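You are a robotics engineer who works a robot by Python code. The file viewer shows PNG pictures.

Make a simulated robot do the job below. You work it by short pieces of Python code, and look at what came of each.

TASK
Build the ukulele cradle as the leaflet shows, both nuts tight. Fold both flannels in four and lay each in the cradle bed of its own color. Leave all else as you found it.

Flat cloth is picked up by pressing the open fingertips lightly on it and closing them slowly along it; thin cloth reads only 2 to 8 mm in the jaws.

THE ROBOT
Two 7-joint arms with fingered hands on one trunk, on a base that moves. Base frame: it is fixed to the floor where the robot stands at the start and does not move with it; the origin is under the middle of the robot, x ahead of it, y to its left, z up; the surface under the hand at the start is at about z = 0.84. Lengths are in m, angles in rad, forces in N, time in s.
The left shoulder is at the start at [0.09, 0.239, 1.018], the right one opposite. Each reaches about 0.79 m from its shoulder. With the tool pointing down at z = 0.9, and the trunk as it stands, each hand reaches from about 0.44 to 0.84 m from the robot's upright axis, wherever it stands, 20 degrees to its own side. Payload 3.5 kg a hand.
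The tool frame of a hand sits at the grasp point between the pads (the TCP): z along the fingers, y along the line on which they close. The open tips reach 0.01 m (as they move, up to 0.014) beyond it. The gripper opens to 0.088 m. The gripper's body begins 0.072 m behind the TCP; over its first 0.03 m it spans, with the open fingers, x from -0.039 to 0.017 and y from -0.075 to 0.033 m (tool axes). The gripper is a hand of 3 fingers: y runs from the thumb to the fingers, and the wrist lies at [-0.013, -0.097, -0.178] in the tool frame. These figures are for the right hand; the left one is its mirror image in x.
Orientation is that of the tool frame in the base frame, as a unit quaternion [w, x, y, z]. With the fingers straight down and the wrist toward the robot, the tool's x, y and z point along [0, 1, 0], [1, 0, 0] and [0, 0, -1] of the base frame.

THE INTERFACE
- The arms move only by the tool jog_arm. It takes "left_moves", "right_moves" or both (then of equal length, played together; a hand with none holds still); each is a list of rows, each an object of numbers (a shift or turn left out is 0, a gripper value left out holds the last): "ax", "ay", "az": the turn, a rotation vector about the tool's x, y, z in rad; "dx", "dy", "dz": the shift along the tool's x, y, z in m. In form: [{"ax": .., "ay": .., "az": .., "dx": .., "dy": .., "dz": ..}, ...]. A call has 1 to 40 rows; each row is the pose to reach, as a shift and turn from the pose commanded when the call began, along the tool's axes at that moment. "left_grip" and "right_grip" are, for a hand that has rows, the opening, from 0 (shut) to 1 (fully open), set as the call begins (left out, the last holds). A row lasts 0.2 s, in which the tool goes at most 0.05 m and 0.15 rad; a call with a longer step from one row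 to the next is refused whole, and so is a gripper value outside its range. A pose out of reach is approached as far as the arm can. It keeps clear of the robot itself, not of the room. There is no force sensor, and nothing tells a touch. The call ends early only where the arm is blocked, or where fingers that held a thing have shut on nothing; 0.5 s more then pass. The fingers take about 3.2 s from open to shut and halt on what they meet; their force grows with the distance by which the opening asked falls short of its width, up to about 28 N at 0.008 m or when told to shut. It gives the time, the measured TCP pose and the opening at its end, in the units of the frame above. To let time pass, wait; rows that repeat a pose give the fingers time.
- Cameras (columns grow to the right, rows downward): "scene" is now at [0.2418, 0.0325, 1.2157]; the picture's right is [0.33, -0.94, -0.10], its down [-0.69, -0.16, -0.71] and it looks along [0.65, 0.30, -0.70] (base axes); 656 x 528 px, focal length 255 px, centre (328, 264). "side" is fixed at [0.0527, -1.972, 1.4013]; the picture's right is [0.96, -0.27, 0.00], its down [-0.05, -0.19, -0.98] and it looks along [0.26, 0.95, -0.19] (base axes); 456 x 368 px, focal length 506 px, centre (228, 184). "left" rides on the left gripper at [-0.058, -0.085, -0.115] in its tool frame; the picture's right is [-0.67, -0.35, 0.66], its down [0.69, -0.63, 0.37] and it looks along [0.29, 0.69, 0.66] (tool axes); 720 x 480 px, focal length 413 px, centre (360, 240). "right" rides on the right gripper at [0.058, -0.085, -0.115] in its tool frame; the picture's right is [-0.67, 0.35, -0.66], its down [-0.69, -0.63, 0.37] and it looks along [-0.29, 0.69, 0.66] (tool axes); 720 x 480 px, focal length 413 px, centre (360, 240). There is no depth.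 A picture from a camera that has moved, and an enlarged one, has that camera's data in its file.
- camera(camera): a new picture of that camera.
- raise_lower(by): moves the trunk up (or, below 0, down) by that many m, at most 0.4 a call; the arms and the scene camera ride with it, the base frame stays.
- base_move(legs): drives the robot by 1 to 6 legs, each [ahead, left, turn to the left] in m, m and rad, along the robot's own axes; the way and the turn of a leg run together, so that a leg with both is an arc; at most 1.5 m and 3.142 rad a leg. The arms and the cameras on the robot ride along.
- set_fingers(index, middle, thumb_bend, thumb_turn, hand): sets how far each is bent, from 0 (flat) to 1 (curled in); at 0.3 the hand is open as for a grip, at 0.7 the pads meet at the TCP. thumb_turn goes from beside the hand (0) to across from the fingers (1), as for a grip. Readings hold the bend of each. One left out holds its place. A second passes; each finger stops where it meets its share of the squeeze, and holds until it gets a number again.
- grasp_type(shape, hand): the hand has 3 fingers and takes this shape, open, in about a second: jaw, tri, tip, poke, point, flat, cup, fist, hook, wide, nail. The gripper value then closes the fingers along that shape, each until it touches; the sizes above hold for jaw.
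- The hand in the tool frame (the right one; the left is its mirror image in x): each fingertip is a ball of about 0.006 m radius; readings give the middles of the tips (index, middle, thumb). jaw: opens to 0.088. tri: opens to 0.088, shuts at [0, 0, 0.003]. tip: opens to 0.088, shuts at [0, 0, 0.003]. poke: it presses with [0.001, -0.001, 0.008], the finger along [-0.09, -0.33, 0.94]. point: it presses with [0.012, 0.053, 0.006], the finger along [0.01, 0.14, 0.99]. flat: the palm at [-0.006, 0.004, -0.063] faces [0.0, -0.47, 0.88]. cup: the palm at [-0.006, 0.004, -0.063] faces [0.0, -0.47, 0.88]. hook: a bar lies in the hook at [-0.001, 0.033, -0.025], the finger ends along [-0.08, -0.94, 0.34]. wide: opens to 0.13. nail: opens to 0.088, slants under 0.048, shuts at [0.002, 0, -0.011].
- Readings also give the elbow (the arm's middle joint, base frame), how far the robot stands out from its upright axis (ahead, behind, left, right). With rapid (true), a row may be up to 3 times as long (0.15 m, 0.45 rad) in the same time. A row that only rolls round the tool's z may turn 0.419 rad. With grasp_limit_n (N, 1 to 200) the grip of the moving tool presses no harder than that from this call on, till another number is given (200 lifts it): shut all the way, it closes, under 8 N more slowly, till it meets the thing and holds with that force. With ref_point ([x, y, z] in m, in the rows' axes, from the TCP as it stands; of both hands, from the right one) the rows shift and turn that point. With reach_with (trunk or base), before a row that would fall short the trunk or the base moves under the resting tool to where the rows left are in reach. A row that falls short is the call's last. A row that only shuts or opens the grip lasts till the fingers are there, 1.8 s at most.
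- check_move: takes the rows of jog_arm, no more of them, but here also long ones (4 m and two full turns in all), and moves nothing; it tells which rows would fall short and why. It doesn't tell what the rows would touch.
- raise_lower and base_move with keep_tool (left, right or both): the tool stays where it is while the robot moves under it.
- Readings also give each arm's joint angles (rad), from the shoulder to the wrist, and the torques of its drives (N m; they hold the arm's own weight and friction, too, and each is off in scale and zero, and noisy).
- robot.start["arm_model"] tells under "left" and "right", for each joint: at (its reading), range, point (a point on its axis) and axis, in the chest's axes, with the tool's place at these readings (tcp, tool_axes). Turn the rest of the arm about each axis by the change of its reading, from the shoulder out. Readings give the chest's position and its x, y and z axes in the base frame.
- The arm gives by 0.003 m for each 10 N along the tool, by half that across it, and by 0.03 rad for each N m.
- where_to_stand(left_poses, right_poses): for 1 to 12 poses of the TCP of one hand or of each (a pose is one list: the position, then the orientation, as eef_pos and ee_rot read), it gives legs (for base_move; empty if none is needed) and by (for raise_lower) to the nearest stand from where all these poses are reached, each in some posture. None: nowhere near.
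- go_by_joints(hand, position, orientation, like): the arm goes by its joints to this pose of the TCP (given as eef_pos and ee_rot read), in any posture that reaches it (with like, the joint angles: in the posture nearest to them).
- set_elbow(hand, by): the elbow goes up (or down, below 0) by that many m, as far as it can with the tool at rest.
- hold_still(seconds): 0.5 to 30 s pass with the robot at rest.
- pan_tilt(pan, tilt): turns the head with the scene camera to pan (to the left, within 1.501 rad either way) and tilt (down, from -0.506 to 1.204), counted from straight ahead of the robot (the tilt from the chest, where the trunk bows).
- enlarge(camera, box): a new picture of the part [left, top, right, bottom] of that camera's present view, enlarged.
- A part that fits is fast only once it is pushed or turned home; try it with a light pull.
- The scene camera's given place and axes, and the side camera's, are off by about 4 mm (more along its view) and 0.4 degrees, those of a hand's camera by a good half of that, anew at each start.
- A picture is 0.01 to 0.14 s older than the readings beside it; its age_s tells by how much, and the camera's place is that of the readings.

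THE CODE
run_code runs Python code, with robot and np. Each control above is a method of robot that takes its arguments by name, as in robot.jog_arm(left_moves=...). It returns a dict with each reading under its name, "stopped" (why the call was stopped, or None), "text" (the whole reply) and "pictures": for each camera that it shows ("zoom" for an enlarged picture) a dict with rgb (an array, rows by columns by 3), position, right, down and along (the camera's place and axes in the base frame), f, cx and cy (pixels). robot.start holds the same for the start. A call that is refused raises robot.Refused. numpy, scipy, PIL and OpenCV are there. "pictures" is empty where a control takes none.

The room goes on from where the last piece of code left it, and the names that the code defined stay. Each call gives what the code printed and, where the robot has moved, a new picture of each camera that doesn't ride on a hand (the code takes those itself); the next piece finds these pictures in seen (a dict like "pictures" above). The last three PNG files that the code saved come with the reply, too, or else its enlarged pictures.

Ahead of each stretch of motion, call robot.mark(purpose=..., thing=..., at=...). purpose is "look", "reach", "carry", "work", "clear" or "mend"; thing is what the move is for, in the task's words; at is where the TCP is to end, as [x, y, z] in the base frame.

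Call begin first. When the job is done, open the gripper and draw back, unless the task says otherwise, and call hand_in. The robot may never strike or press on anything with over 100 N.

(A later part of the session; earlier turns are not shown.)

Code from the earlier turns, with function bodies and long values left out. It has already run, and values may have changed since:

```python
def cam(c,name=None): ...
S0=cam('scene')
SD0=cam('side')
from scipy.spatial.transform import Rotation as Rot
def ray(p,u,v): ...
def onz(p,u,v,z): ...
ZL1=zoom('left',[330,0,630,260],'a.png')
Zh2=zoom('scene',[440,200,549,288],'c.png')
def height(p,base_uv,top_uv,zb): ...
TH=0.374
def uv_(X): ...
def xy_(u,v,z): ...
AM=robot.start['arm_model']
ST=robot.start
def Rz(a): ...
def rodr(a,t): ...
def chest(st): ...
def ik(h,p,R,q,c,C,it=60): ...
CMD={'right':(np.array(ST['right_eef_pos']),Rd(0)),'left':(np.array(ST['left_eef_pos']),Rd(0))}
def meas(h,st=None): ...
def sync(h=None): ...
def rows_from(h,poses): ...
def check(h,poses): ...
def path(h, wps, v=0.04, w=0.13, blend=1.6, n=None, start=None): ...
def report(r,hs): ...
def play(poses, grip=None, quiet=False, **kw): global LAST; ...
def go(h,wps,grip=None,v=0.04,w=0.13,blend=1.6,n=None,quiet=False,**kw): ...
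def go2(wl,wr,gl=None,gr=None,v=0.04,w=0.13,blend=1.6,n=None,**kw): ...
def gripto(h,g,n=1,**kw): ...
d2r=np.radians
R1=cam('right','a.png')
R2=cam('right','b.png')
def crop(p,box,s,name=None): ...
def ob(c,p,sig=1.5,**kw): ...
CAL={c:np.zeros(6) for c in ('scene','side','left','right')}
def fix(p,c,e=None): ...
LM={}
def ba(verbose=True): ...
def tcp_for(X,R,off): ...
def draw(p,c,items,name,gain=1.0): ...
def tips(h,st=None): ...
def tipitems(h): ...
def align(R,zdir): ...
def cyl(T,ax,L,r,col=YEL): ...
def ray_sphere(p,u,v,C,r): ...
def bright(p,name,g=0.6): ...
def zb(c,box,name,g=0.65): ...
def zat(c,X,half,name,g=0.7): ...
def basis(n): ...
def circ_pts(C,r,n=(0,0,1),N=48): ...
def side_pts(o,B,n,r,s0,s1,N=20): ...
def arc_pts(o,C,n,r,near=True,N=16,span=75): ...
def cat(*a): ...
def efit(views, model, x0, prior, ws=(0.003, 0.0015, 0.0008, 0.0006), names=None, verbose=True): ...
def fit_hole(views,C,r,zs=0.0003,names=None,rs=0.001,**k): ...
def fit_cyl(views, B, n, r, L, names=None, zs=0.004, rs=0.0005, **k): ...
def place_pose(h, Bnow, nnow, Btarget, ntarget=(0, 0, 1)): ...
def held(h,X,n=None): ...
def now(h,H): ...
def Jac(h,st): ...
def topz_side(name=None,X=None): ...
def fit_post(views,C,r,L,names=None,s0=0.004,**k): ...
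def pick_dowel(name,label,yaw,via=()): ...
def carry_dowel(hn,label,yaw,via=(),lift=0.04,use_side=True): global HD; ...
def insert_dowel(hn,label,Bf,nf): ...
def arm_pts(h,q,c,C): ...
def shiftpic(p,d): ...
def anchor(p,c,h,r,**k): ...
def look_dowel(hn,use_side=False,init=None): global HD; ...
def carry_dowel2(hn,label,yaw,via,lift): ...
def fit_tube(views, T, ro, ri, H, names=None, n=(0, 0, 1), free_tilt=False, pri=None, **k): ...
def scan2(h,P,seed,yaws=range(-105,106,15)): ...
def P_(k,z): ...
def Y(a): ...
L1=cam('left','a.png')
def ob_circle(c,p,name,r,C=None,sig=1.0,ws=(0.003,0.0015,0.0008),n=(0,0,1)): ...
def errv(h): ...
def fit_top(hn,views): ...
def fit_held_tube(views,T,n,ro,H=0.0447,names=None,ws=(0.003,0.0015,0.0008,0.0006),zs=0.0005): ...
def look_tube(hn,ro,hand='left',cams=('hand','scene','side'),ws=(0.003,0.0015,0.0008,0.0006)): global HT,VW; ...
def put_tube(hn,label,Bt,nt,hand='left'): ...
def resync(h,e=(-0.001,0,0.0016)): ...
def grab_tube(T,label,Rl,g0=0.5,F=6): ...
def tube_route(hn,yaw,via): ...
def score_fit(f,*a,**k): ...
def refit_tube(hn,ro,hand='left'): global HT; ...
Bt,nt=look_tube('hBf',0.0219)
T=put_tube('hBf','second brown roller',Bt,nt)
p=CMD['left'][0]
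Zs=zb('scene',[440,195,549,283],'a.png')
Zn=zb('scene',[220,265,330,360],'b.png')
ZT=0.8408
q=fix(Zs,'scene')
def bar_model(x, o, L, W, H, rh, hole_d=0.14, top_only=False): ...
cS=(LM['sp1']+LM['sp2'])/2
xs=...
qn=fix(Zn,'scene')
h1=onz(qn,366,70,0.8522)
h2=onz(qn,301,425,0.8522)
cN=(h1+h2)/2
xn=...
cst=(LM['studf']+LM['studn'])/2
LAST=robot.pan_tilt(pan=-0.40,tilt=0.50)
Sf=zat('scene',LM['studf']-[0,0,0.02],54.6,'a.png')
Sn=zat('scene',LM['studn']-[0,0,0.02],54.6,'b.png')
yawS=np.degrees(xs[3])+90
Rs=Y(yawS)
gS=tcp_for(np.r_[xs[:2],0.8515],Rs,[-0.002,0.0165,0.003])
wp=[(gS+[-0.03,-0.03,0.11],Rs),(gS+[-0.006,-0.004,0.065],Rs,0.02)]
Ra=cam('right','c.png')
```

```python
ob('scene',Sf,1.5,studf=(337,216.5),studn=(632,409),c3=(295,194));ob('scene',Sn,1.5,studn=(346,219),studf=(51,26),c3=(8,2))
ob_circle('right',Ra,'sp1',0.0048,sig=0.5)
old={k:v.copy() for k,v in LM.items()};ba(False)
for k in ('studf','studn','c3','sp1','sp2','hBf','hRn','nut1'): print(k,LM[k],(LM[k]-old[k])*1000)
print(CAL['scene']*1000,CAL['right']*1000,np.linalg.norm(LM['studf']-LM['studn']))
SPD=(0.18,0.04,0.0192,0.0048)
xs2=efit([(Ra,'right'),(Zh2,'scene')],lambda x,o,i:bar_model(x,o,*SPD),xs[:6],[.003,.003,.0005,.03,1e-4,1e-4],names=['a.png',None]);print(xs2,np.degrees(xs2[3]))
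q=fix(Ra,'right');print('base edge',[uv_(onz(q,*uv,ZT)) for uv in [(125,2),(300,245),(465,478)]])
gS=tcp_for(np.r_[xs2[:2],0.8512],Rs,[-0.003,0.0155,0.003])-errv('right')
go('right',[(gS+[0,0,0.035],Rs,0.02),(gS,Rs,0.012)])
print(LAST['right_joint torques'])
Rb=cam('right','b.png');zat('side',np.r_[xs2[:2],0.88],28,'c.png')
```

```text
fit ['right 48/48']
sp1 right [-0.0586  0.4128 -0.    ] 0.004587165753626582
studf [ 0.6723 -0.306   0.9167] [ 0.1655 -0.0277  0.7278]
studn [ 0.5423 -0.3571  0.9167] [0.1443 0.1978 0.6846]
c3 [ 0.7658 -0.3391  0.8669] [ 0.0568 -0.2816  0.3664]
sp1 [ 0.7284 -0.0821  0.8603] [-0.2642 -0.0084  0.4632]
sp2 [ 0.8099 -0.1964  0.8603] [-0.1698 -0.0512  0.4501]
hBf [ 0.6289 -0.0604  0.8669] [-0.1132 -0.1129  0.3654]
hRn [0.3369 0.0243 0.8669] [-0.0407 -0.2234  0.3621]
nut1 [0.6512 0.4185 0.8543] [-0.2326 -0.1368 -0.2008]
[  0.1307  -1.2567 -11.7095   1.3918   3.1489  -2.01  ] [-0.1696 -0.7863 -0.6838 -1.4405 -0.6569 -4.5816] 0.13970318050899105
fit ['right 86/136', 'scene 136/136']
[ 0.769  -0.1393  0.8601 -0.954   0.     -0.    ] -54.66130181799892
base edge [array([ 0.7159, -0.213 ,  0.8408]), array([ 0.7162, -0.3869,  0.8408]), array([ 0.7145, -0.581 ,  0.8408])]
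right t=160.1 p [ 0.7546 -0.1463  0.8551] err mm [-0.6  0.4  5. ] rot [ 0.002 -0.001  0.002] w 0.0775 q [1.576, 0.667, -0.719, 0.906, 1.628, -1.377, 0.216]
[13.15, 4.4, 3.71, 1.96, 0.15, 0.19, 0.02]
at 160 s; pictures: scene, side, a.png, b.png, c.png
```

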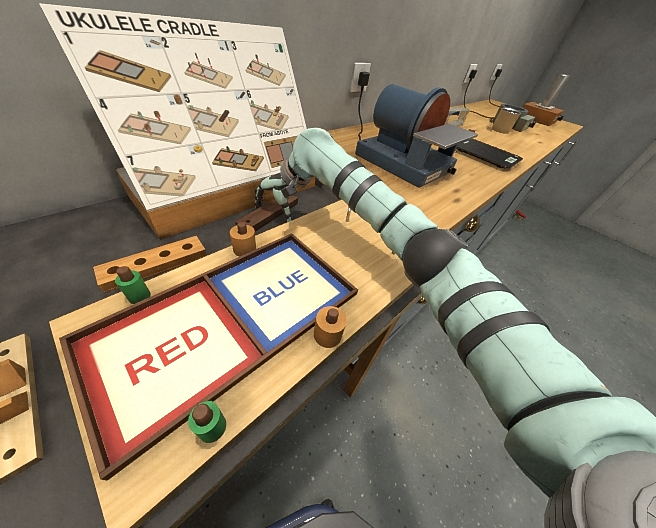

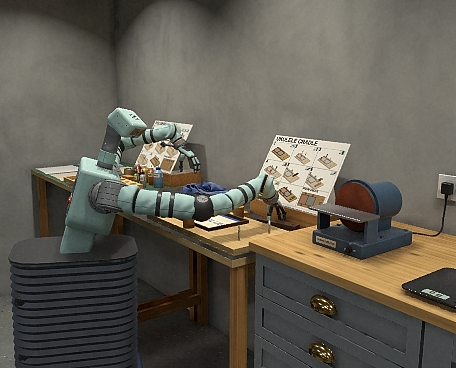

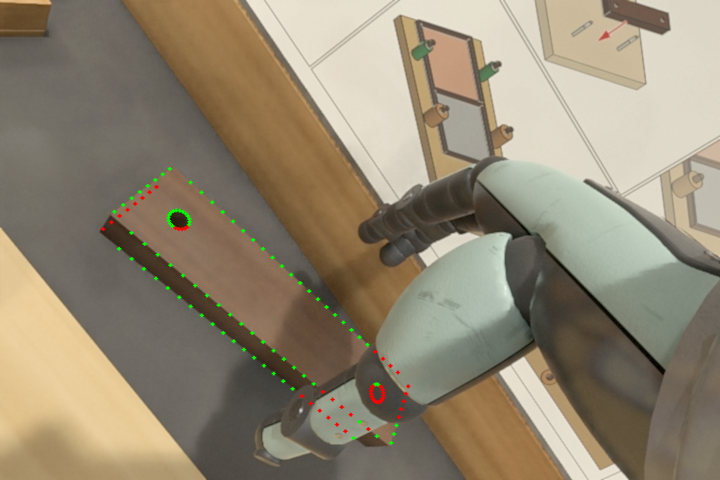

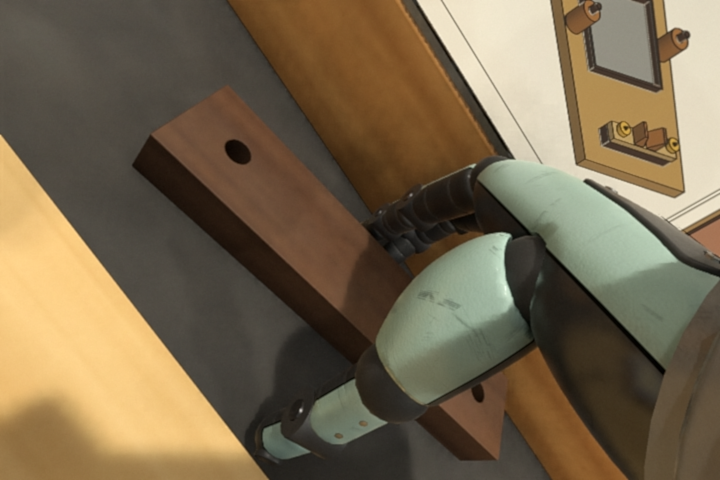

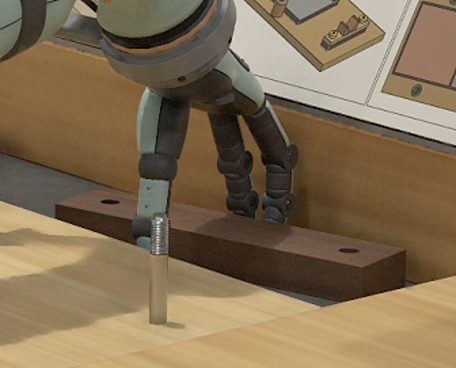

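```python
gripto('right',0,n=2,grasp_limit_n=12);print(LAST['right_fingertips'],LAST['right_bend'])
Rb=cam('right','a.png');Sb=zat('scene',np.r_[xs2[:2],0.86],54.6,'b.png');Db=zat('side',np.r_[xs2[:2],0.88],28,'c.png')
```

```text
right t=162.7 p [ 0.7547 -0.1465  0.855 ] err mm [-0.5  0.2  4.9] rot [ 0.002 -0.001  0.   ] w 0.0353 q [1.576, 0.667, -0.719, 0.904, 1.628, -1.379, 0.216]
[[0.0054, 0.0241, 0.0036], [-0.0088, 0.0243, 0.0033], [-0.0004, -0.023, 0.0022]] [0.54, 0.53, 0.55, 1.0]
at 163 s; pictures: scene, side, a.png, b.png, c.png
```

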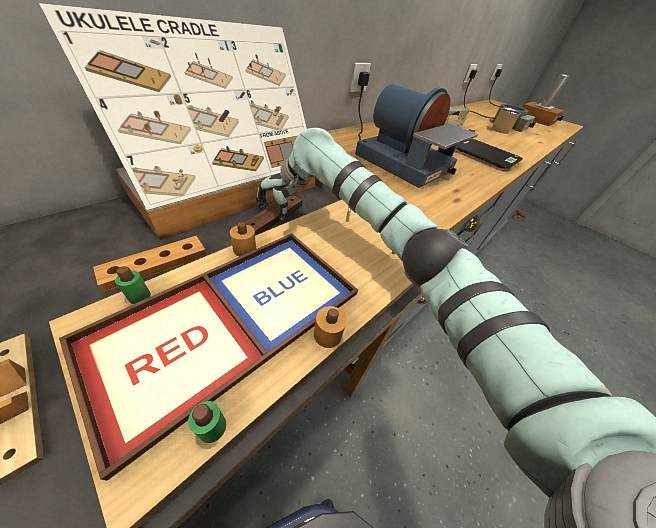

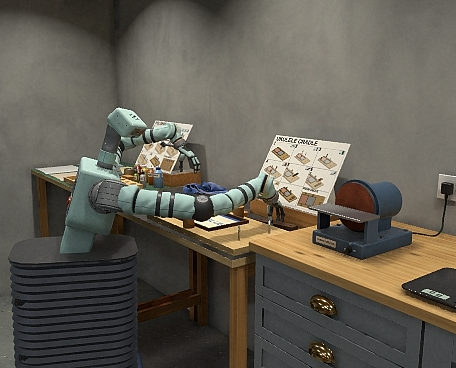

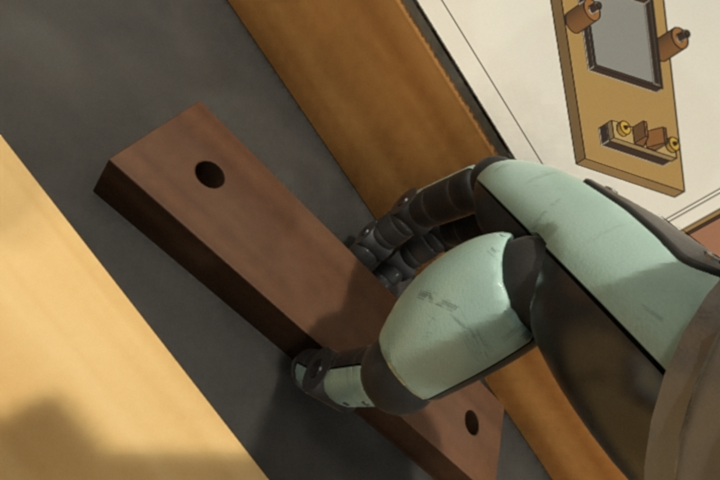

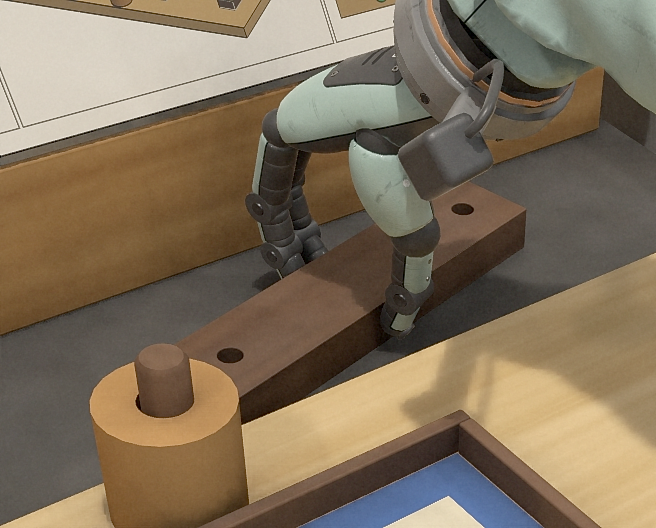

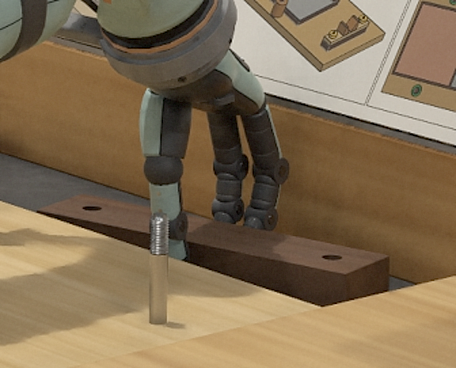

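```python
p,R=meas('right')
x0=[*(p+R@[-0.003,0.001,0])[:2],0.8601,xs2[3],0,0]
xb=efit([(Rb,'right'),(Sb,'scene')],lambda x,o,i:bar_model(x,o,*SPD),x0,[.003,.003,.0005,.03,1e-4,1e-4],ws=(0.004,0.002,0.001,0.0006));print(xb,np.degrees(xb[3]))
def barR(x): return Rz(x[3])@Rot.from_rotvec([x[4],x[5],0]).as_matrix()
def barx(C,R):
    yaw=np.arctan2(R[1,0],R[0,0]);rv=Rot.from_matrix(Rz(-yaw)@R).as_rotvec();return np.r_[C,yaw,rv[0],rv[1]]
def hold_bar(h,x):
    p,R=meas(h);return (R.T@(x[:3]-p),R.T@barR(x))
def bar_now(h,HB):
    p,R=meas(h);return barx(p+R@HB[0],R@HB[1])
def bar_cmd(h,HB,C,Rb_):
    # command that brings the held bar to centre C, orientation Rb_
    p,R=meas(h);pc,Rc=CMD[h];Rn=Rb_@HB[1].T;pn=np.array(C)-Rn@HB[0]
    return pn+(pc-p),Rn@R.T@Rc
HB=hold_bar('right',xb);print(HB)
cst=(LM['studf']+LM['studn'])/2;ast=np.arctan2(*(LM['studf']-LM['studn'])[1::-1])
t,Rt=bar_cmd('right',HB,cst+[0,0,0.0192+0.009],Rz(ast-np.pi))
p=CMD['right'][0]
wp=[(p+[-0.003,-0.002,0.04],None,0.015),(p+[-0.03,-0.025,0.105],None,0.03),((0.67,-0.235,0.962),Y(0),0.035),(t+[0,0,0.02],Rt,0.035),(t,Rt,0.01)]
ps=path('right',wp,w=0.12);txt=check('right',ps+[(t-[0,0,0.03],Rt),(t-[0,0,0.06],Rt)]).split('\n')[0];print(len(ps),txt);assert txt.startswith('every')
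robot.mark(purpose='carry',thing='dark spacer bar',at=list(t-[0,0,0.059]))
play({'right':ps});print(LAST['right_fingertips'],LAST['right_elbow'])
Rb=cam('right','a.png');Sb=zat('scene',cst,70,'b.png');Db=zat('side',cst,38,'c.png')
```

```text
fit ['right 109/136', 'scene 106/136']
[ 0.7564 -0.1478  0.8602 -0.9494 -0.     -0.    ] -54.39399274741403
(array([-0.002 ,  0.0007, -0.0052]), array([[-1.    ,  0.0039,  0.001 ],
       [ 0.0039,  1.    ,  0.0018],
       [-0.001 ,  0.0018, -1.    ]]))
24 every row is in reach
right t=168.0 p [ 0.6082 -0.3313  0.9384] err mm [-1.2 -1.   3.6] rot [-0.001 -0.004 -0.002] w 0.035 q [1.922, 1.269, -1.389, 1.656, 2.079, -2.33, 2.786]
[[0.0054, 0.0241, 0.0036], [-0.01, 0.0241, 0.0029], [0.0005, -0.0236, 0.0018]] [0.338, -0.433, 1.107]
at 168 s; pictures: scene, side, a.png, b.png, c.png
```

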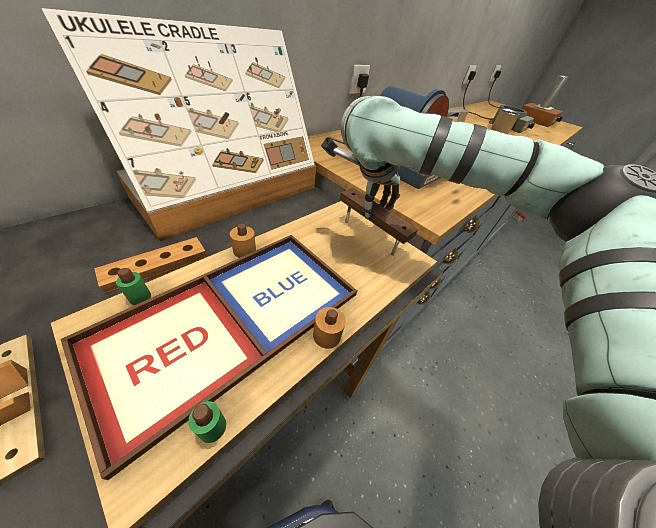

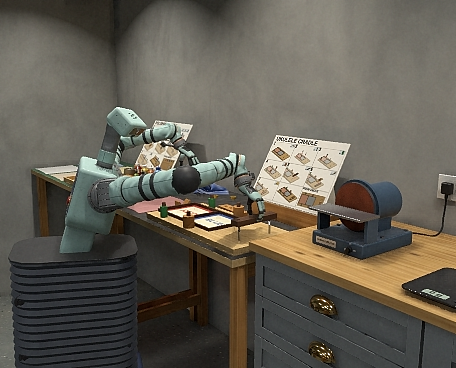

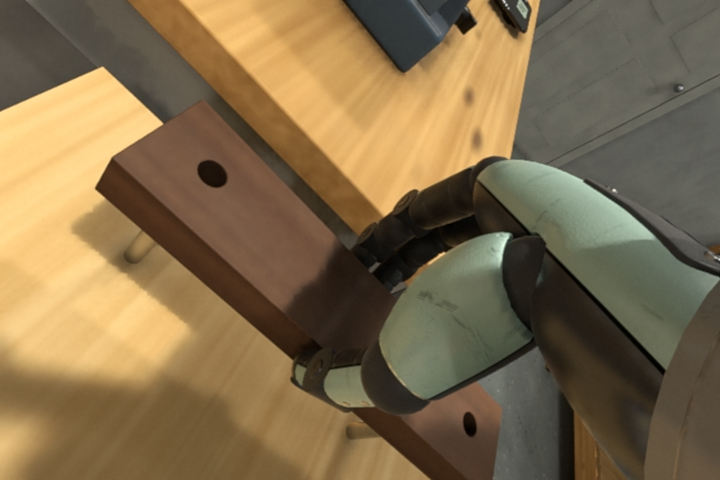

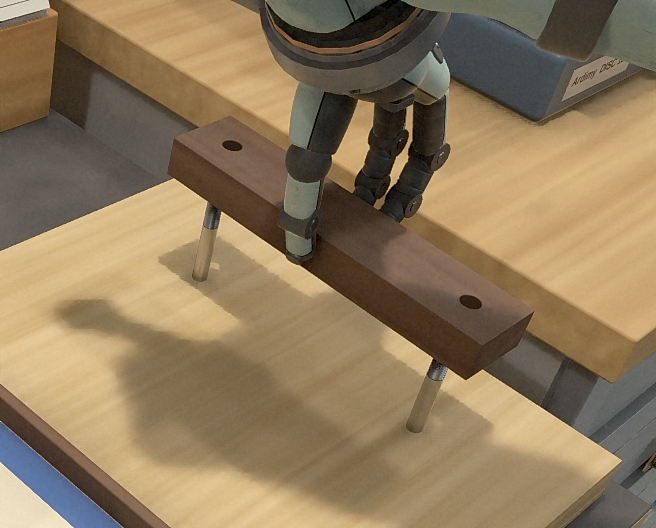

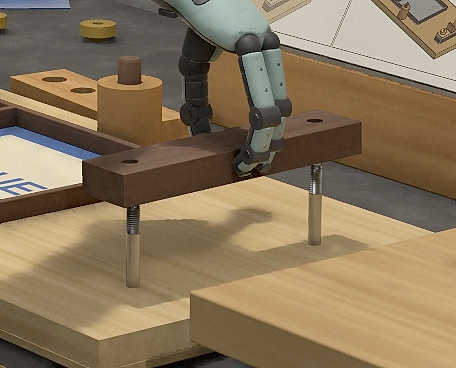

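```python
ZB=0.8669
def anchor_studs(p,c_,z0=ZB,s1=0.028,name=None,which=('studf','studn'),arc=True):
    q=fix(p,c_);d=(cst-q['position']);d/=np.linalg.norm(d);e1=np.cross(d,[0,0,1.]);e1/=np.linalg.norm(e1);e2=np.cross(e1,d)
    def m(x,o,j):
        r=[]
        for k in which:
            B=np.r_[LM[k][:2],z0]+x[0]*e1+x[1]*e2;r+=[side_pts(o,B,(0,0,1),0.004,0.002,s1,14)]+([arc_pts(o,B,(0,0,1),0.004,N=10,span=60)] if arc else [])
        return cat(*r)
    x=efit([(p,c_)],m,[0,0],[.002,.001],ws=(0.003,0.0012,0.0006),names=[name]);print('anchor',c_,x*1000)
    return shiftpic(p,-(x[0]*e1+x[1]*e2))
VW=[(anchor_studs(Rb,'right',s1=0.014,name='d.png'),'right'),(anchor_studs(Sb,'scene'),'scene'),(anchor_studs(Db,'side'),'side')]
x0=bar_now('right',HB);print(x0)
def bar_report(x,H):
    R=barR(x)
    for s in(-1,1):
        P=x[:3]+s*0.07*R[:,0]-H*R[:,2];k=min(('studf','studn'),key=lambda k:np.linalg.norm(LM[k]-P));print(k,(P-LM[k])*1000)
xb=efit(VW,lambda x,o,i:bar_model(x,o,*SPD),x0,[.003,.003,.002,.03,.05,.05],ws=(0.003,0.0015,0.0008,0.0006),names=['a.png','b.png','c.png']);print(xb);bar_report(xb,0.0192)
xb2=efit(VW[1:],lambda x,o,i:bar_model(x,o,*SPD),xb,[.003,.003,.002,.03,.05,.05],ws=(0.0015,0.0008,0.0006));print(xb2);bar_report(xb2,0.0192)
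```

```text
fit ['right 63/76']
anchor right [0.1731 1.6889]
fit ['scene 57/76']
anchor scene [0.1846 0.086 ]
fit ['side 63/76']
anchor side [ 0.1591 -0.5581]
[ 0.6065 -0.3327  0.9436 -2.7696  0.0009  0.0026]
fit ['right 109/136', 'scene 128/136', 'side 106/136']
[ 0.6054 -0.3324  0.9429 -2.7749  0.0064  0.0205]
studf [-1.192  -1.2223  8.369 ]
studn [-1.8203 -0.3437  5.5407]
fit ['scene 130/136', 'side 106/136']
[ 0.6053 -0.3323  0.9429 -2.775   0.0071  0.0205]
studf [-1.2025 -1.1521  8.4039]
studn [-1.8355 -0.2609  5.5719]
at 168 s; pictures: a.png, b.png, c.png
```

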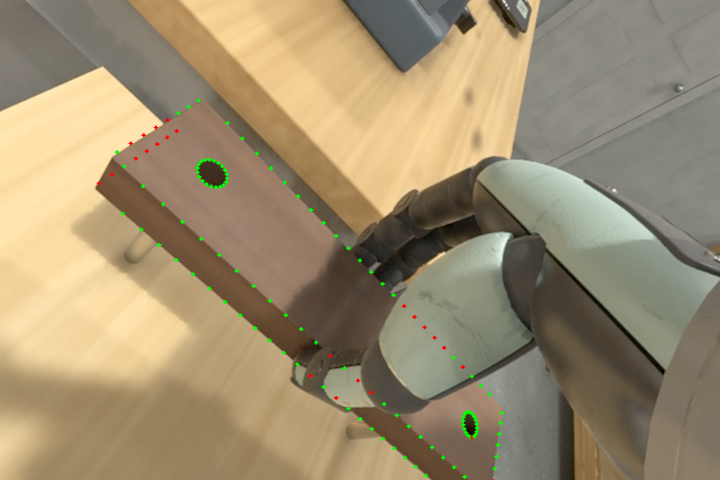

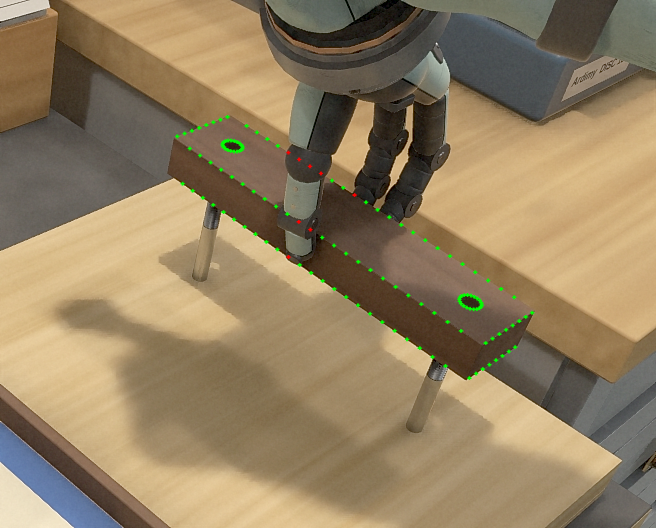

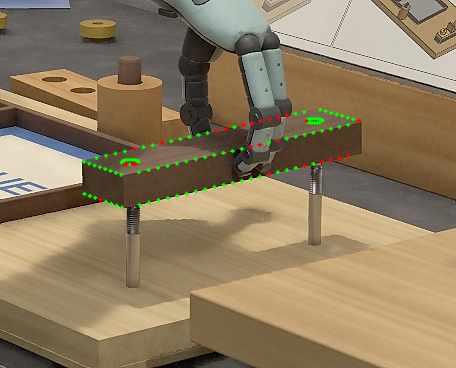

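```python
HB=hold_bar('right',xb)
t,Rt=bar_cmd('right',HB,cst+[0,0,0.0192+0.002],Rz(ast-np.pi))
go('right',[(t,Rt,0.004)])
def look_bar(dims,H,z0=ZB,s1=0.028,model=None,hand=True):
    global HB,VW
    VW=[(anchor_studs(zat('scene',cst,62,'b.png'),'scene',z0,s1),'scene'),(anchor_studs(zat('side',cst,38,'c.png'),'side',z0,s1),'side')]
    if hand: VW.append((anchor_studs(cam('right'),'right',z0,min(s1,0.01)),'right'))
    xb=efit(VW,model or (lambda x,o,i:bar_model(x,o,*dims)),bar_now('right',HB),[.002,.002,.002,.03,.05,.05],ws=(0.003,0.0015,0.0008,0.0006),names=['a.png','b.png','c.png']);print(xb);bar_report(xb,H)
    HB=hold_bar('right',xb);return xb
xb=look_bar(SPD,0.0192)
```

```text
right t=169.1 p [ 0.6093 -0.3299  0.9334] err mm [-1.9 -0.4  3.6] rot [ 0.001  0.001 -0.004] w 0.035 q [1.916, 1.253, -1.395, 1.634, 2.089, -2.334, 2.77]
fit ['scene 57/76']
anchor scene [0.2075 0.0892]
fit ['side 62/76']
anchor side [ 0.2287 -0.5648]
fit ['right 65/76']
anchor right [-0.0055  1.7387]
fit ['scene 127/136', 'side 104/136', 'right 112/136']
[ 0.6066 -0.3311  0.9378 -2.7701 -0.001  -0.0045]
studf [-0.5265  0.3452  1.5928]
studn [-0.9428  0.5985  2.2553]
at 169 s; pictures: scene, side, a.png, b.png, c.png
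```

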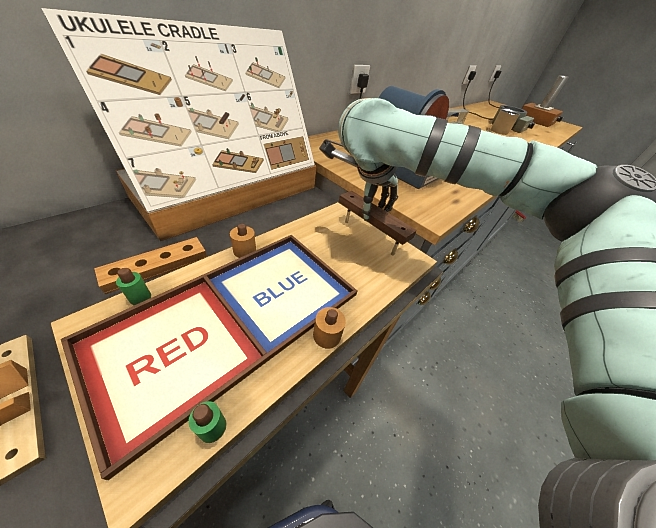

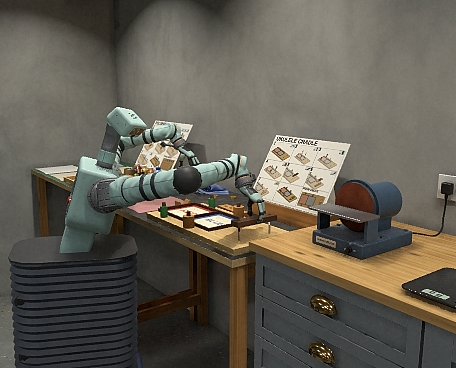

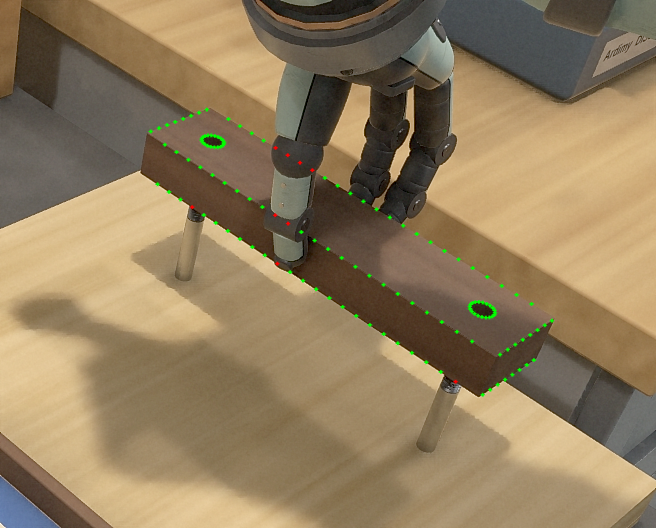

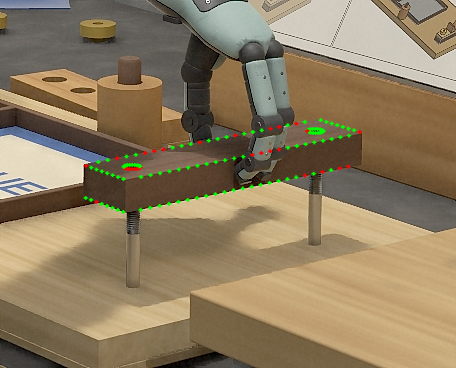

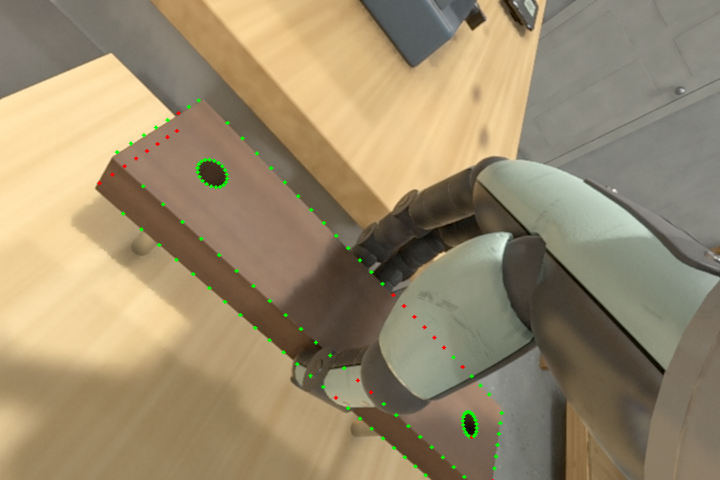

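```python
t,Rt=bar_cmd('right',HB,cst+[0,0,0.0192+0.001],Rz(ast-np.pi))
go('right',[(t,Rt,0.002),(t-[0,0,0.008],Rt,0.003)],blend=1)
print(bar_now('right',HB),LAST['right_joint torques'])
xb=look_bar(SPD,0.0192,s1=0.018,hand=False)
```

```text
right t=170.3 p [ 0.6106 -0.3307  0.9245] err mm [-1.3 -0.7  3.6] rot [ 0.002 -0.    -0.   ] w 0.035 q [1.89, 1.255, -1.384, 1.642, 2.051, -2.304, 2.756]
[ 0.6079 -0.3319  0.9289 -2.7639  0.0001  0.0014] [11.2, 3.27, 5.1, -0.44, -0.34, -0.42, -0.04]
fit ['scene 55/76']
anchor scene [0.2526 0.0886]
fit ['side 58/76']
anchor side [ 0.2406 -0.6188]
fit ['scene 128/136', 'side 106/136']
[ 0.6079 -0.3316  0.929  -2.764  -0.0004  0.0026]
studf [ 0.7469  0.2601 -6.764 ]
studn [ 0.6416 -0.2803 -7.0979]
at 170 s; pictures: scene, side, c.png, a.png, b.png
```

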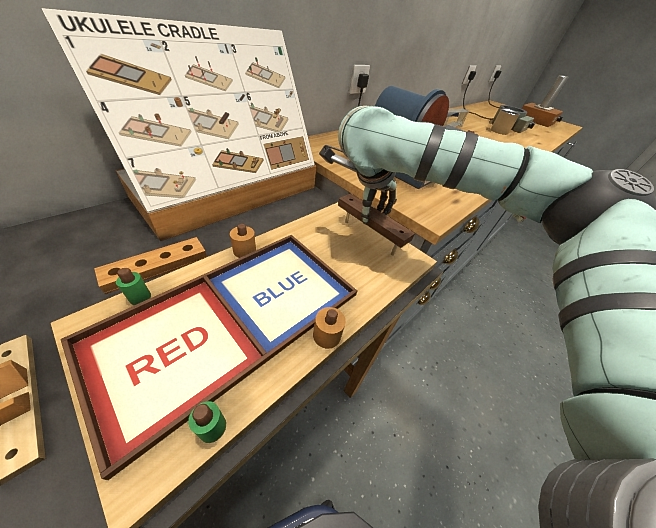

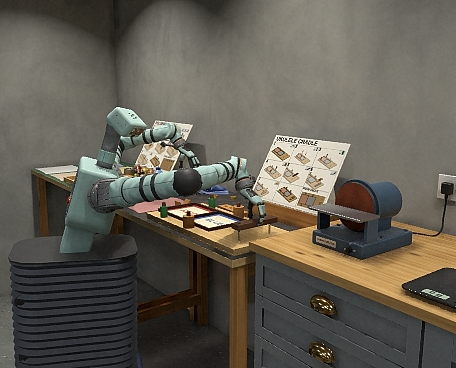

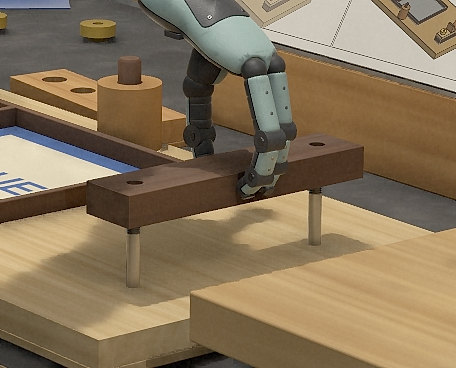

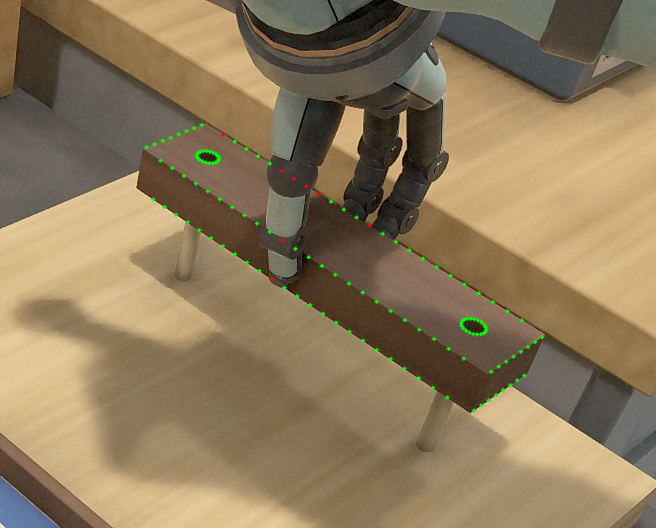

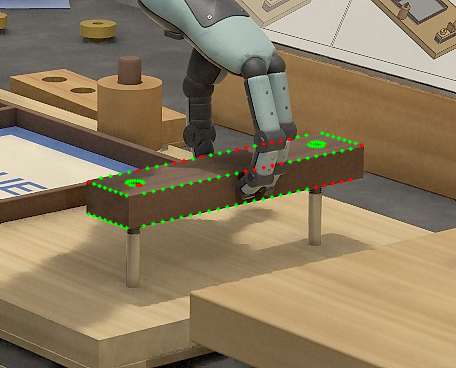

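```python
p=CMD['right'][0];dz=xb[2]-(ZB+0.0192)+0.0008
go('right',[(p+[-0.0004,0,-dz],None,0.008)])
print(bar_now('right',HB),LAST['right_joint torques'])
robot.mark(purpose='clear',thing='dark spacer bar',at=list(CMD['right'][0]+[0,0,0.08]))
gripto('right',0.64,n=2,quiet=True)
zat('side',cst-[0,0,0.02],38,'a.png')
# neck rest cheeks, from the earlier scene picture
qn=fix(Zn,'scene');Rn=Rz(xn[3])
def loc(P): return Rn.T@(P-xn[:3])
def hgt(q,b,t,zb):
    B,T=height(q,b,t,zb);return loc(B),loc(T)
print('near cheek outer left',hgt(qn,(266,311),(241,263),0.852))
print('near cheek outer right',hgt(qn,(377,306),(357,256),0.852))
zc=0.852+0.03
for uv in [(245,243),(361,238),(276,106),(383,101),(275,121),(381,116)]: print(uv,loc(onz(qn,*uv,zc)))
for uv in [(287,219),(391,214),(386,237),(400,152)]: print(uv,loc(onz(qn,*uv,0.852)))
Ln=zat('left',xn[:3],150,'b.png')
```

```text
right t=172.3 p [ 0.6103 -0.3304  0.8819] err mm [-1.2 -0.4  4.7] rot [ 0.    -0.003 -0.   ] w 0.035 q [1.799, 1.241, -1.388, 1.669, 1.946, -2.215, 2.754]
[ 0.6076 -0.3313  0.8864 -2.764   0.002   0.0042] [10.14, 2.92, 4.72, -0.38, -0.21, -0.21, -0.07]
near cheek outer left (array([-0.0303,  0.0181,  0.    ]), array([-0.0303,  0.0182,  0.0266]))
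near cheek outer right (array([-0.0305, -0.0176,  0.    ]), array([-0.0304, -0.0177,  0.0272]))
(245, 243) [-0.0256  0.0169  0.03  ]
(361, 238) [-0.0261 -0.019   0.03  ]
(276, 106) [0.0288 0.0174 0.03  ]
(383, 101) [ 0.0281 -0.0186  0.03  ]
(275, 121) [0.0223 0.0165 0.03  ]
(381, 116) [ 0.0217 -0.0188  0.03  ]
(287, 219) [0.0051 0.0177 0.    ]
(391, 214) [ 0.0048 -0.0176  0.    ]
(386, 237) [-0.0044 -0.0171  0.    ]
(400, 152) [ 0.0309 -0.0175  0.    ]
at 174 s; pictures: scene, side, a.png, b.png
```

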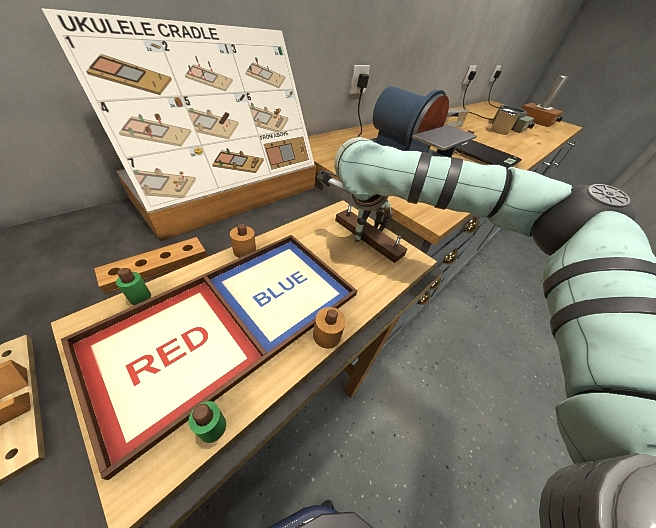

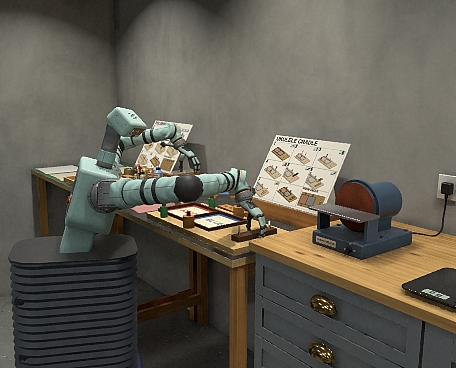

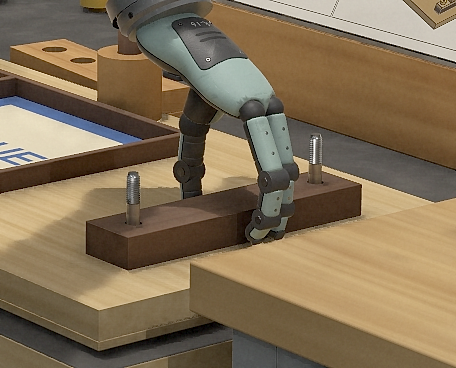

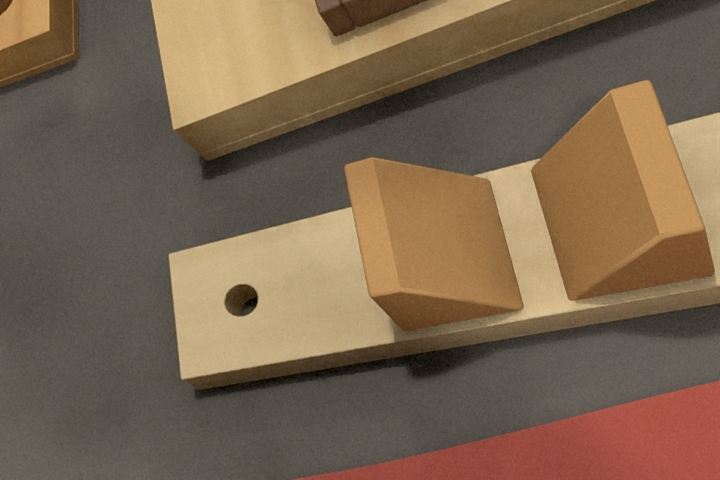

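```python
q=fix(S0,'scene')
for z in (0.05,0.15,0.25): print('housing',z,onz(q,322,508,z),uv_(onz(q,322,508,z)))
print('grey top',onz(q,318,519,0.66))
qs=fix(SD0,'side')
for uv in [(138,268),(10,262),(105,215)]:
    o,d=ray(qs,*uv)
    for y in (-0.2,0.0): print(uv,y,o+d*(y-o[1])/d[1])
cN0,CN0=chest(ST)
def stand(u0,v0,hd,dz=0):
    b=xy_(u0,v0,0);return b+Rz(hd)@cN0+[0,0,dz],Rz(hd)@CN0
def yawscan(h,X,cc,seed,y0,lo=-150,hi=150,step=10):
    out={}
    q0,e=ik(h,X,Y(y0),seed,*cc,80)
    m=AM[h]['rng']
    for sg in (1,-1):
        q=q0;y=y0
        while lo<=y<=hi:
            q,e=ik(h,X,Y(y),q,*cc,40);mar=min((q-m[:,0]).min(),(m[:,1]-q).min(),q[3]-0.4)
            if e>1e-3 or mar<0.04: break
            out[y]=(q,arm_pts(h,q,*cc)[3]);y+=sg*step
    return out
tg={'rest':([*xn[:2],0.871],20),'n1':([*LM['nut1'][:2],0.85],40),'n2':([*LM['nut2'][:2],0.85],30),'studf':([*LM['studf'][:2],0.91],-10),'studn':([*LM['studn'][:2],0.91],-10)}
for (u0,v0,hd) in [(0.03,0.10,TH),(0.03,0.15,TH),(0.04,0.08,TH+0.15),(0.0,0.0,0)]:
    cc=stand(u0,v0,hd);print(u0,v0,hd)
    for k,(X,y0) in tg.items():
        o=yawscan('right',X,cc,[1.6,0.9,-0.8,1.5,1.7,-1.8,1.3],y0)
        print('  ',k,(min(o),max(o),o[y0][0].round(2),uv_(o[y0][1]).round(2),'min elbow z',min(v[1][2] for v in o.values()).round(3)) if o else None)
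```

```text
housing 0.05 [0.2188 0.1713 0.05  ] [0.2663 0.0795 0.05  ]
housing 0.15 [0.2202 0.1592 0.15  ] [0.2632 0.0677 0.15  ]
housing 0.25 [0.2216 0.147  0.25  ] [0.26   0.0559 0.25  ]
grey top [0.2135 0.0991 0.66  ]
(138, 268) -0.2 [ 0.2053 -0.2     0.742 ]
(138, 268) 0.0 [0.2224 0.     0.6674]
(10, 262) -0.2 [-0.223  -0.2     0.8066]
(10, 262) 0.0 [-0.2543  0.      0.7392]
(105, 215) -0.2 [ 0.0977 -0.2     0.949 ]
(105, 215) 0.0 [0.1026 0.     0.8978]
0.03 0.1 0.374
   rest (0, 150, array([ 1.74,  0.81, -1.18,  2.2 ,  1.74, -2.16,  2.47]), array([ 0.44, -0.23,  1.03]), 'min elbow z', np.float64(0.936))
   n1 (10, 70, array([ 1.77,  0.24, -0.9 ,  0.72,  1.26, -1.35,  0.88]), array([ 0.45, -0.07,  1.  ]), 'min elbow z', np.float64(0.995))
   n2 None
   studf (-90, 30, array([ 0.84,  2.14, -0.9 ,  1.57,  2.01, -0.8 ,  0.72]), array([ 0.16, -0.41,  1.15]), 'min elbow z', np.float64(1.047))
   studn (-10, 50, array([ 1.36,  2.52, -1.51,  1.92,  2.02, -0.7 ,  0.5 ]), array([ 0.04, -0.37,  1.17]), 'min elbow z', np.float64(1.094))
0.03 0.15 0.374
   rest (0, 150, array([ 1.65,  0.98, -1.1 ,  2.3 ,  1.71, -2.12,  2.36]), array([ 0.42, -0.24,  1.03]), 'min elbow z', np.float64(0.946))
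   n1 (-10, 80, array([ 1.68,  0.39, -0.86,  0.93,  1.28, -1.41,  0.9 ]), array([ 0.45, -0.07,  0.98]), 'min elbow z', np.float64(0.981))
   n2 (10, 40, array([ 1.74,  0.38, -0.83,  0.58,  1.26, -1.29,  0.75]), array([ 0.46, -0.07,  1.  ]), 'min elbow z', np.float64(1.002))
   studf (-110, 20, array([ 0.84,  2.06, -0.91,  1.35,  2.16, -0.84,  0.48]), array([ 0.17, -0.36,  1.13]), 'min elbow z', np.float64(1.039))
   studn (-130, 30, array([ 1.3 ,  2.44, -1.54,  1.7 ,  2.26, -0.68,  0.21]), array([ 0.06, -0.33,  1.17]), 'min elbow z', np.float64(1.11))
0.04 0.08 0.524
   rest (10, 150, array([ 1.76,  0.95, -1.22,  2.33,  1.84, -2.23,  2.67]), array([ 0.49, -0.23,  1.05]), 'min elbow z', np.float64(0.939))
   n1 (-10, 100, array([ 1.63,  0.5 , -0.89,  1.1 ,  1.28, -1.51,  1.14]), array([ 0.5 , -0.11,  0.98]), 'min elbow z', np.float64(0.974))
   n2 (-10, 70, array([ 1.63,  0.56, -0.86,  0.93,  1.25, -1.46,  1.08]), array([ 0.5 , -0.13,  0.99]), 'min elbow z', np.float64(0.982))
   studf (-120, 40, array([ 1.1 ,  2.38, -1.36,  1.71,  2.07, -0.66,  0.61]), array([ 0.17, -0.39,  1.18]), 'min elbow z', np.float64(1.115))
   studn None
0.0 0.0 0
   rest (-30, 130, array([ 1.94, -0.02, -1.16,  1.35,  1.47, -1.89,  1.97]), array([ 0.33, -0.22,  1.02]), 'min elbow z', np.float64(0.974))
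   n1 None
   n2 None
   studf (-80, 80, array([ 1.42,  1.17, -0.73,  1.55,  1.54, -1.69,  1.31]), array([ 0.15, -0.54,  1.01]), 'min elbow z', np.float64(0.991))
   studn (-60, 90, array([ 1.07,  1.68, -0.57,  2.06,  1.68, -1.48,  1.4 ]), array([ 0.01, -0.56,  1.06]), 'min elbow z', np.float64(1.011))
at 174 s; pictures: none, as the robot has not moved
```

```python
tg={'rest':([*xn[:2],0.871],20),'place':([*cst[:2],0.915],20),'n1':([*LM['nut1'][:2],0.85],30),'n2':([*LM['nut2'][:2],0.85],20),'studf':([*LM['studf'][:2],0.91],-30),'studn':([*LM['studn'][:2],0.91],-40)}
for (u0,v0,hd) in [(0.0,-0.24,0),(0.0,-0.30,0),(0.0,-0.26,-0.15),(-0.01,-0.32,0.15)]:
    cc=stand(u0,v0,hd);print(u0,v0,hd)
    for k,(X,y0) in tg.items():
        o=yawscan('left',X,cc,[1.6,0.9,-0.8,1.5,1.7,-1.8,1.3],y0)
        print('  ',k,(min(o),max(o),o[y0][0].round(2),uv_(o[y0][1]).round(2),'min elbow z',min(v[1][2] for v in o.values()).round(3)) if o else None)
SPn=cam('scene','a.png')
```

```text
0.0 -0.24 0
   rest None
   place (-150, 30, array([ 2.1 ,  0.3 , -1.31,  1.48,  1.98, -2.27,  2.73]), array([ 0.44, -0.24,  1.09]), 'min elbow z', np.float64(0.961))
   n1 (-20, 120, array([ 0.77,  1.68, -0.54,  1.23,  1.73, -1.07,  0.74]), array([0.38, 0.18, 1.04]), 'min elbow z', np.float64(1.002))
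   n2 (-10, 100, array([ 1.08,  1.37, -0.51,  1.02,  1.6 , -1.26,  0.58]), array([0.43, 0.13, 1.  ]), 'min elbow z', np.float64(0.99))
   studf (-120, 40, array([ 1.73,  0.46, -0.94,  1.53,  1.5 , -1.74,  1.34]), array([ 0.48, -0.17,  1.  ]), 'min elbow z', np.float64(0.981))
   studn (-150, 20, array([ 1.78,  0.39, -1.02,  1.85,  1.58, -1.85,  1.64]), array([ 0.48, -0.2 ,  1.01]), 'min elbow z', np.float64(0.962))
0.0 -0.3 0
   rest None
   place (-150, 20, array([ 2.1 ,  0.49, -1.34,  1.77,  2.06, -2.27,  2.85]), array([ 0.47, -0.25,  1.11]), 'min elbow z', np.float64(0.938))
   n1 (0, 110, array([ 0.75,  1.67, -0.53,  1.03,  1.88, -1.03,  0.47]), array([0.38, 0.12, 1.04]), 'min elbow z', np.float64(1.01))
   n2 (0, 90, array([ 1.07,  1.39, -0.47,  0.83,  1.69, -1.23,  0.34]), array([0.43, 0.07, 1.  ]), 'min elbow z', np.float64(0.997))
   studf (-140, 40, array([ 1.65,  0.64, -0.91,  1.77,  1.57, -1.78,  1.4 ]), array([ 0.5 , -0.18,  1.  ]), 'min elbow z', np.float64(0.969))
   studn (-150, 10, array([ 1.74,  0.56, -1.  ,  2.09,  1.65, -1.89,  1.72]), array([ 0.49, -0.21,  1.01]), 'min elbow z', np.float64(0.952))
0.0 -0.26 -0.15
   rest None
   place (-150, 20, array([ 2.09,  0.58, -1.38,  1.77,  2.11, -2.3 ,  2.92]), array([ 0.48, -0.26,  1.11]), 'min elbow z', np.float64(0.937))
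   n1 (10, 130, array([ 0.82,  2.  , -1.11,  1.23,  2.22, -0.66,  0.38]), array([0.39, 0.12, 1.11]), 'min elbow z', np.float64(1.023))
   n2 (-10, 110, array([ 0.72,  1.69, -0.54,  1.05,  1.92, -1.  ,  0.43]), array([0.43, 0.1 , 1.04]), 'min elbow z', np.float64(1.012))
   studf (-140, 30, array([ 1.63,  0.75, -0.9 ,  1.8 ,  1.57, -1.81,  1.49]), array([ 0.52, -0.18,  1.  ]), 'min elbow z', np.float64(0.969))
   studn (-150, 10, array([ 1.73,  0.65, -1.  ,  2.09,  1.66, -1.93,  1.81]), array([ 0.51, -0.22,  1.02]), 'min elbow z', np.float64(0.952))
-0.01 -0.32 0.15
   rest (-30, 110, array([ 0.86,  2.39, -1.05,  2.18,  1.72, -0.42,  0.76]), array([0.18, 0.12, 1.2 ]), 'min elbow z', np.float64(1.13))
   place (-140, 30, array([ 2.08,  0.36, -1.29,  1.66,  1.96, -2.23,  2.69]), array([ 0.43, -0.24,  1.09]), 'min elbow z', np.float64(0.951))
   n1 (20, 90, array([ 1.18,  1.31, -0.5 ,  0.75,  1.6 , -1.25,  0.38]), array([0.38, 0.09, 1.  ]), 'min elbow z', np.float64(0.996))
   n2 None
   studf (-130, 50, array([ 1.7 ,  0.47, -0.91,  1.62,  1.53, -1.72,  1.25]), array([ 0.46, -0.18,  0.99]), 'min elbow z', np.float64(0.974))
   studn (-150, 20, array([ 1.75,  0.44, -0.99,  1.99,  1.62, -1.83,  1.56]), array([ 0.46, -0.19,  1.  ]), 'min elbow z', np.float64(0.956))
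at 174 s; pictures: a.png
```

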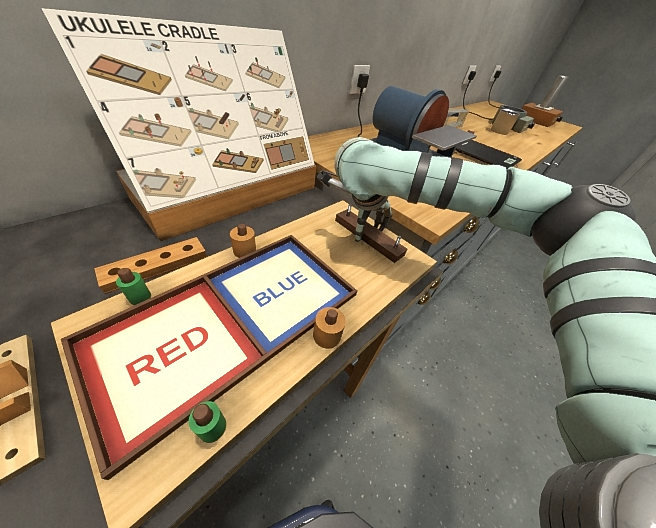

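```python
Rn_=Y(np.degrees(xn[3]));gN=tcp_for(np.r_[xn[:2],0.867],Rn_,[-0.001,0,0.003])
p=CMD['right'][0];ev=np.array([-0.001,-0.0005,0.0036])
wr=[(p+[0,0,0.06],None,0.02),(p+[-0.03,0.08,0.11],Y(-45)),((0.48,0.12,0.99),Y(10)),(gN-ev+[0,0,0.09],Rn_),(gN-ev+[0,0,0.05],Rn_,0.02)]
wl=[((0.56,0.50,1.0),Y(-10))]
ps=path('right',wr);print(check('right',ps+[(gN-ev,Rn_)]).split('\n')[0])
qq=LAST['right_joint angles'];cc=chest(LAST)
for i,(p_,R_) in enumerate(ps+[(gN-ev,Rn_)]):
    qq,e=ik('right',p_,R_,qq,*cc)
    if i%4==0 or i>=len(ps)-1: print(p_,qq.round(2),arm_pts('right',qq,*cc)[3])
pl=path('left',wl,v=0.03);pl=pl+[pl[-1]]*(len(ps)-len(pl))
print(robot.check_move(left_moves=rows_from('left',pl),right_moves=rows_from('right',ps))['text'].split('\n')[0])
```

```text
right hand would fall short: row 21, 22, 23 (row 21: the arm would meet the robot's body; short by 0.021 m and 0.017 rad; another posture of the arm reaches the last pose; with reach_with the robot looks for a place from which the rows are in reach)
[ 0.6115 -0.33    0.8838] [ 1.8   1.23 -1.39  1.65  1.94 -2.21  2.74] [ 0.3491 -0.4315  1.0788]
[ 0.6007 -0.3011  0.9552] [ 1.94  1.25 -1.35  1.71  2.08 -2.32  2.69] [ 0.3424 -0.4281  1.1118]
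[ 0.561  -0.1753  0.9878] [ 2.03  1.13 -1.25  1.92  2.13 -2.29  2.58] [ 0.3629 -0.3943  1.1283]
[ 0.5194 -0.0238  0.9889] [ 2.08  0.79 -1.18  1.9   2.09 -2.25  2.5 ] [ 0.4051 -0.3013  1.1279]
[0.4789 0.1275 0.9866] [ 2.08  0.37 -1.07  1.66  1.9  -2.19  2.24] [ 0.4168 -0.1803  1.1004]
[0.4551 0.2455 0.94  ] [ 2.06 -0.01 -1.05  1.29  1.61 -2.02  1.99] [ 0.3856 -0.078   1.0589]
[0.4551 0.2455 0.9164] [ 2.01 -0.02 -1.08  1.31  1.56 -1.99  2.  ] [ 0.3875 -0.0796  1.0447]
[0.4551 0.2455 0.8664] [ 1.92 -0.04 -1.16  1.33  1.45 -1.91  2.  ] [ 0.3887 -0.0823  1.0146]
right hand would fall short: row 21, 22, 23 (row 21: the arm would meet the robot's body; short by 0.021 m and 0.017 rad; the last pose is in reach with the trunk moved by 0.05 m; with reach_with the robot looks for a place from which the rows are in reach)
at 174 s; pictures: scene, side
```

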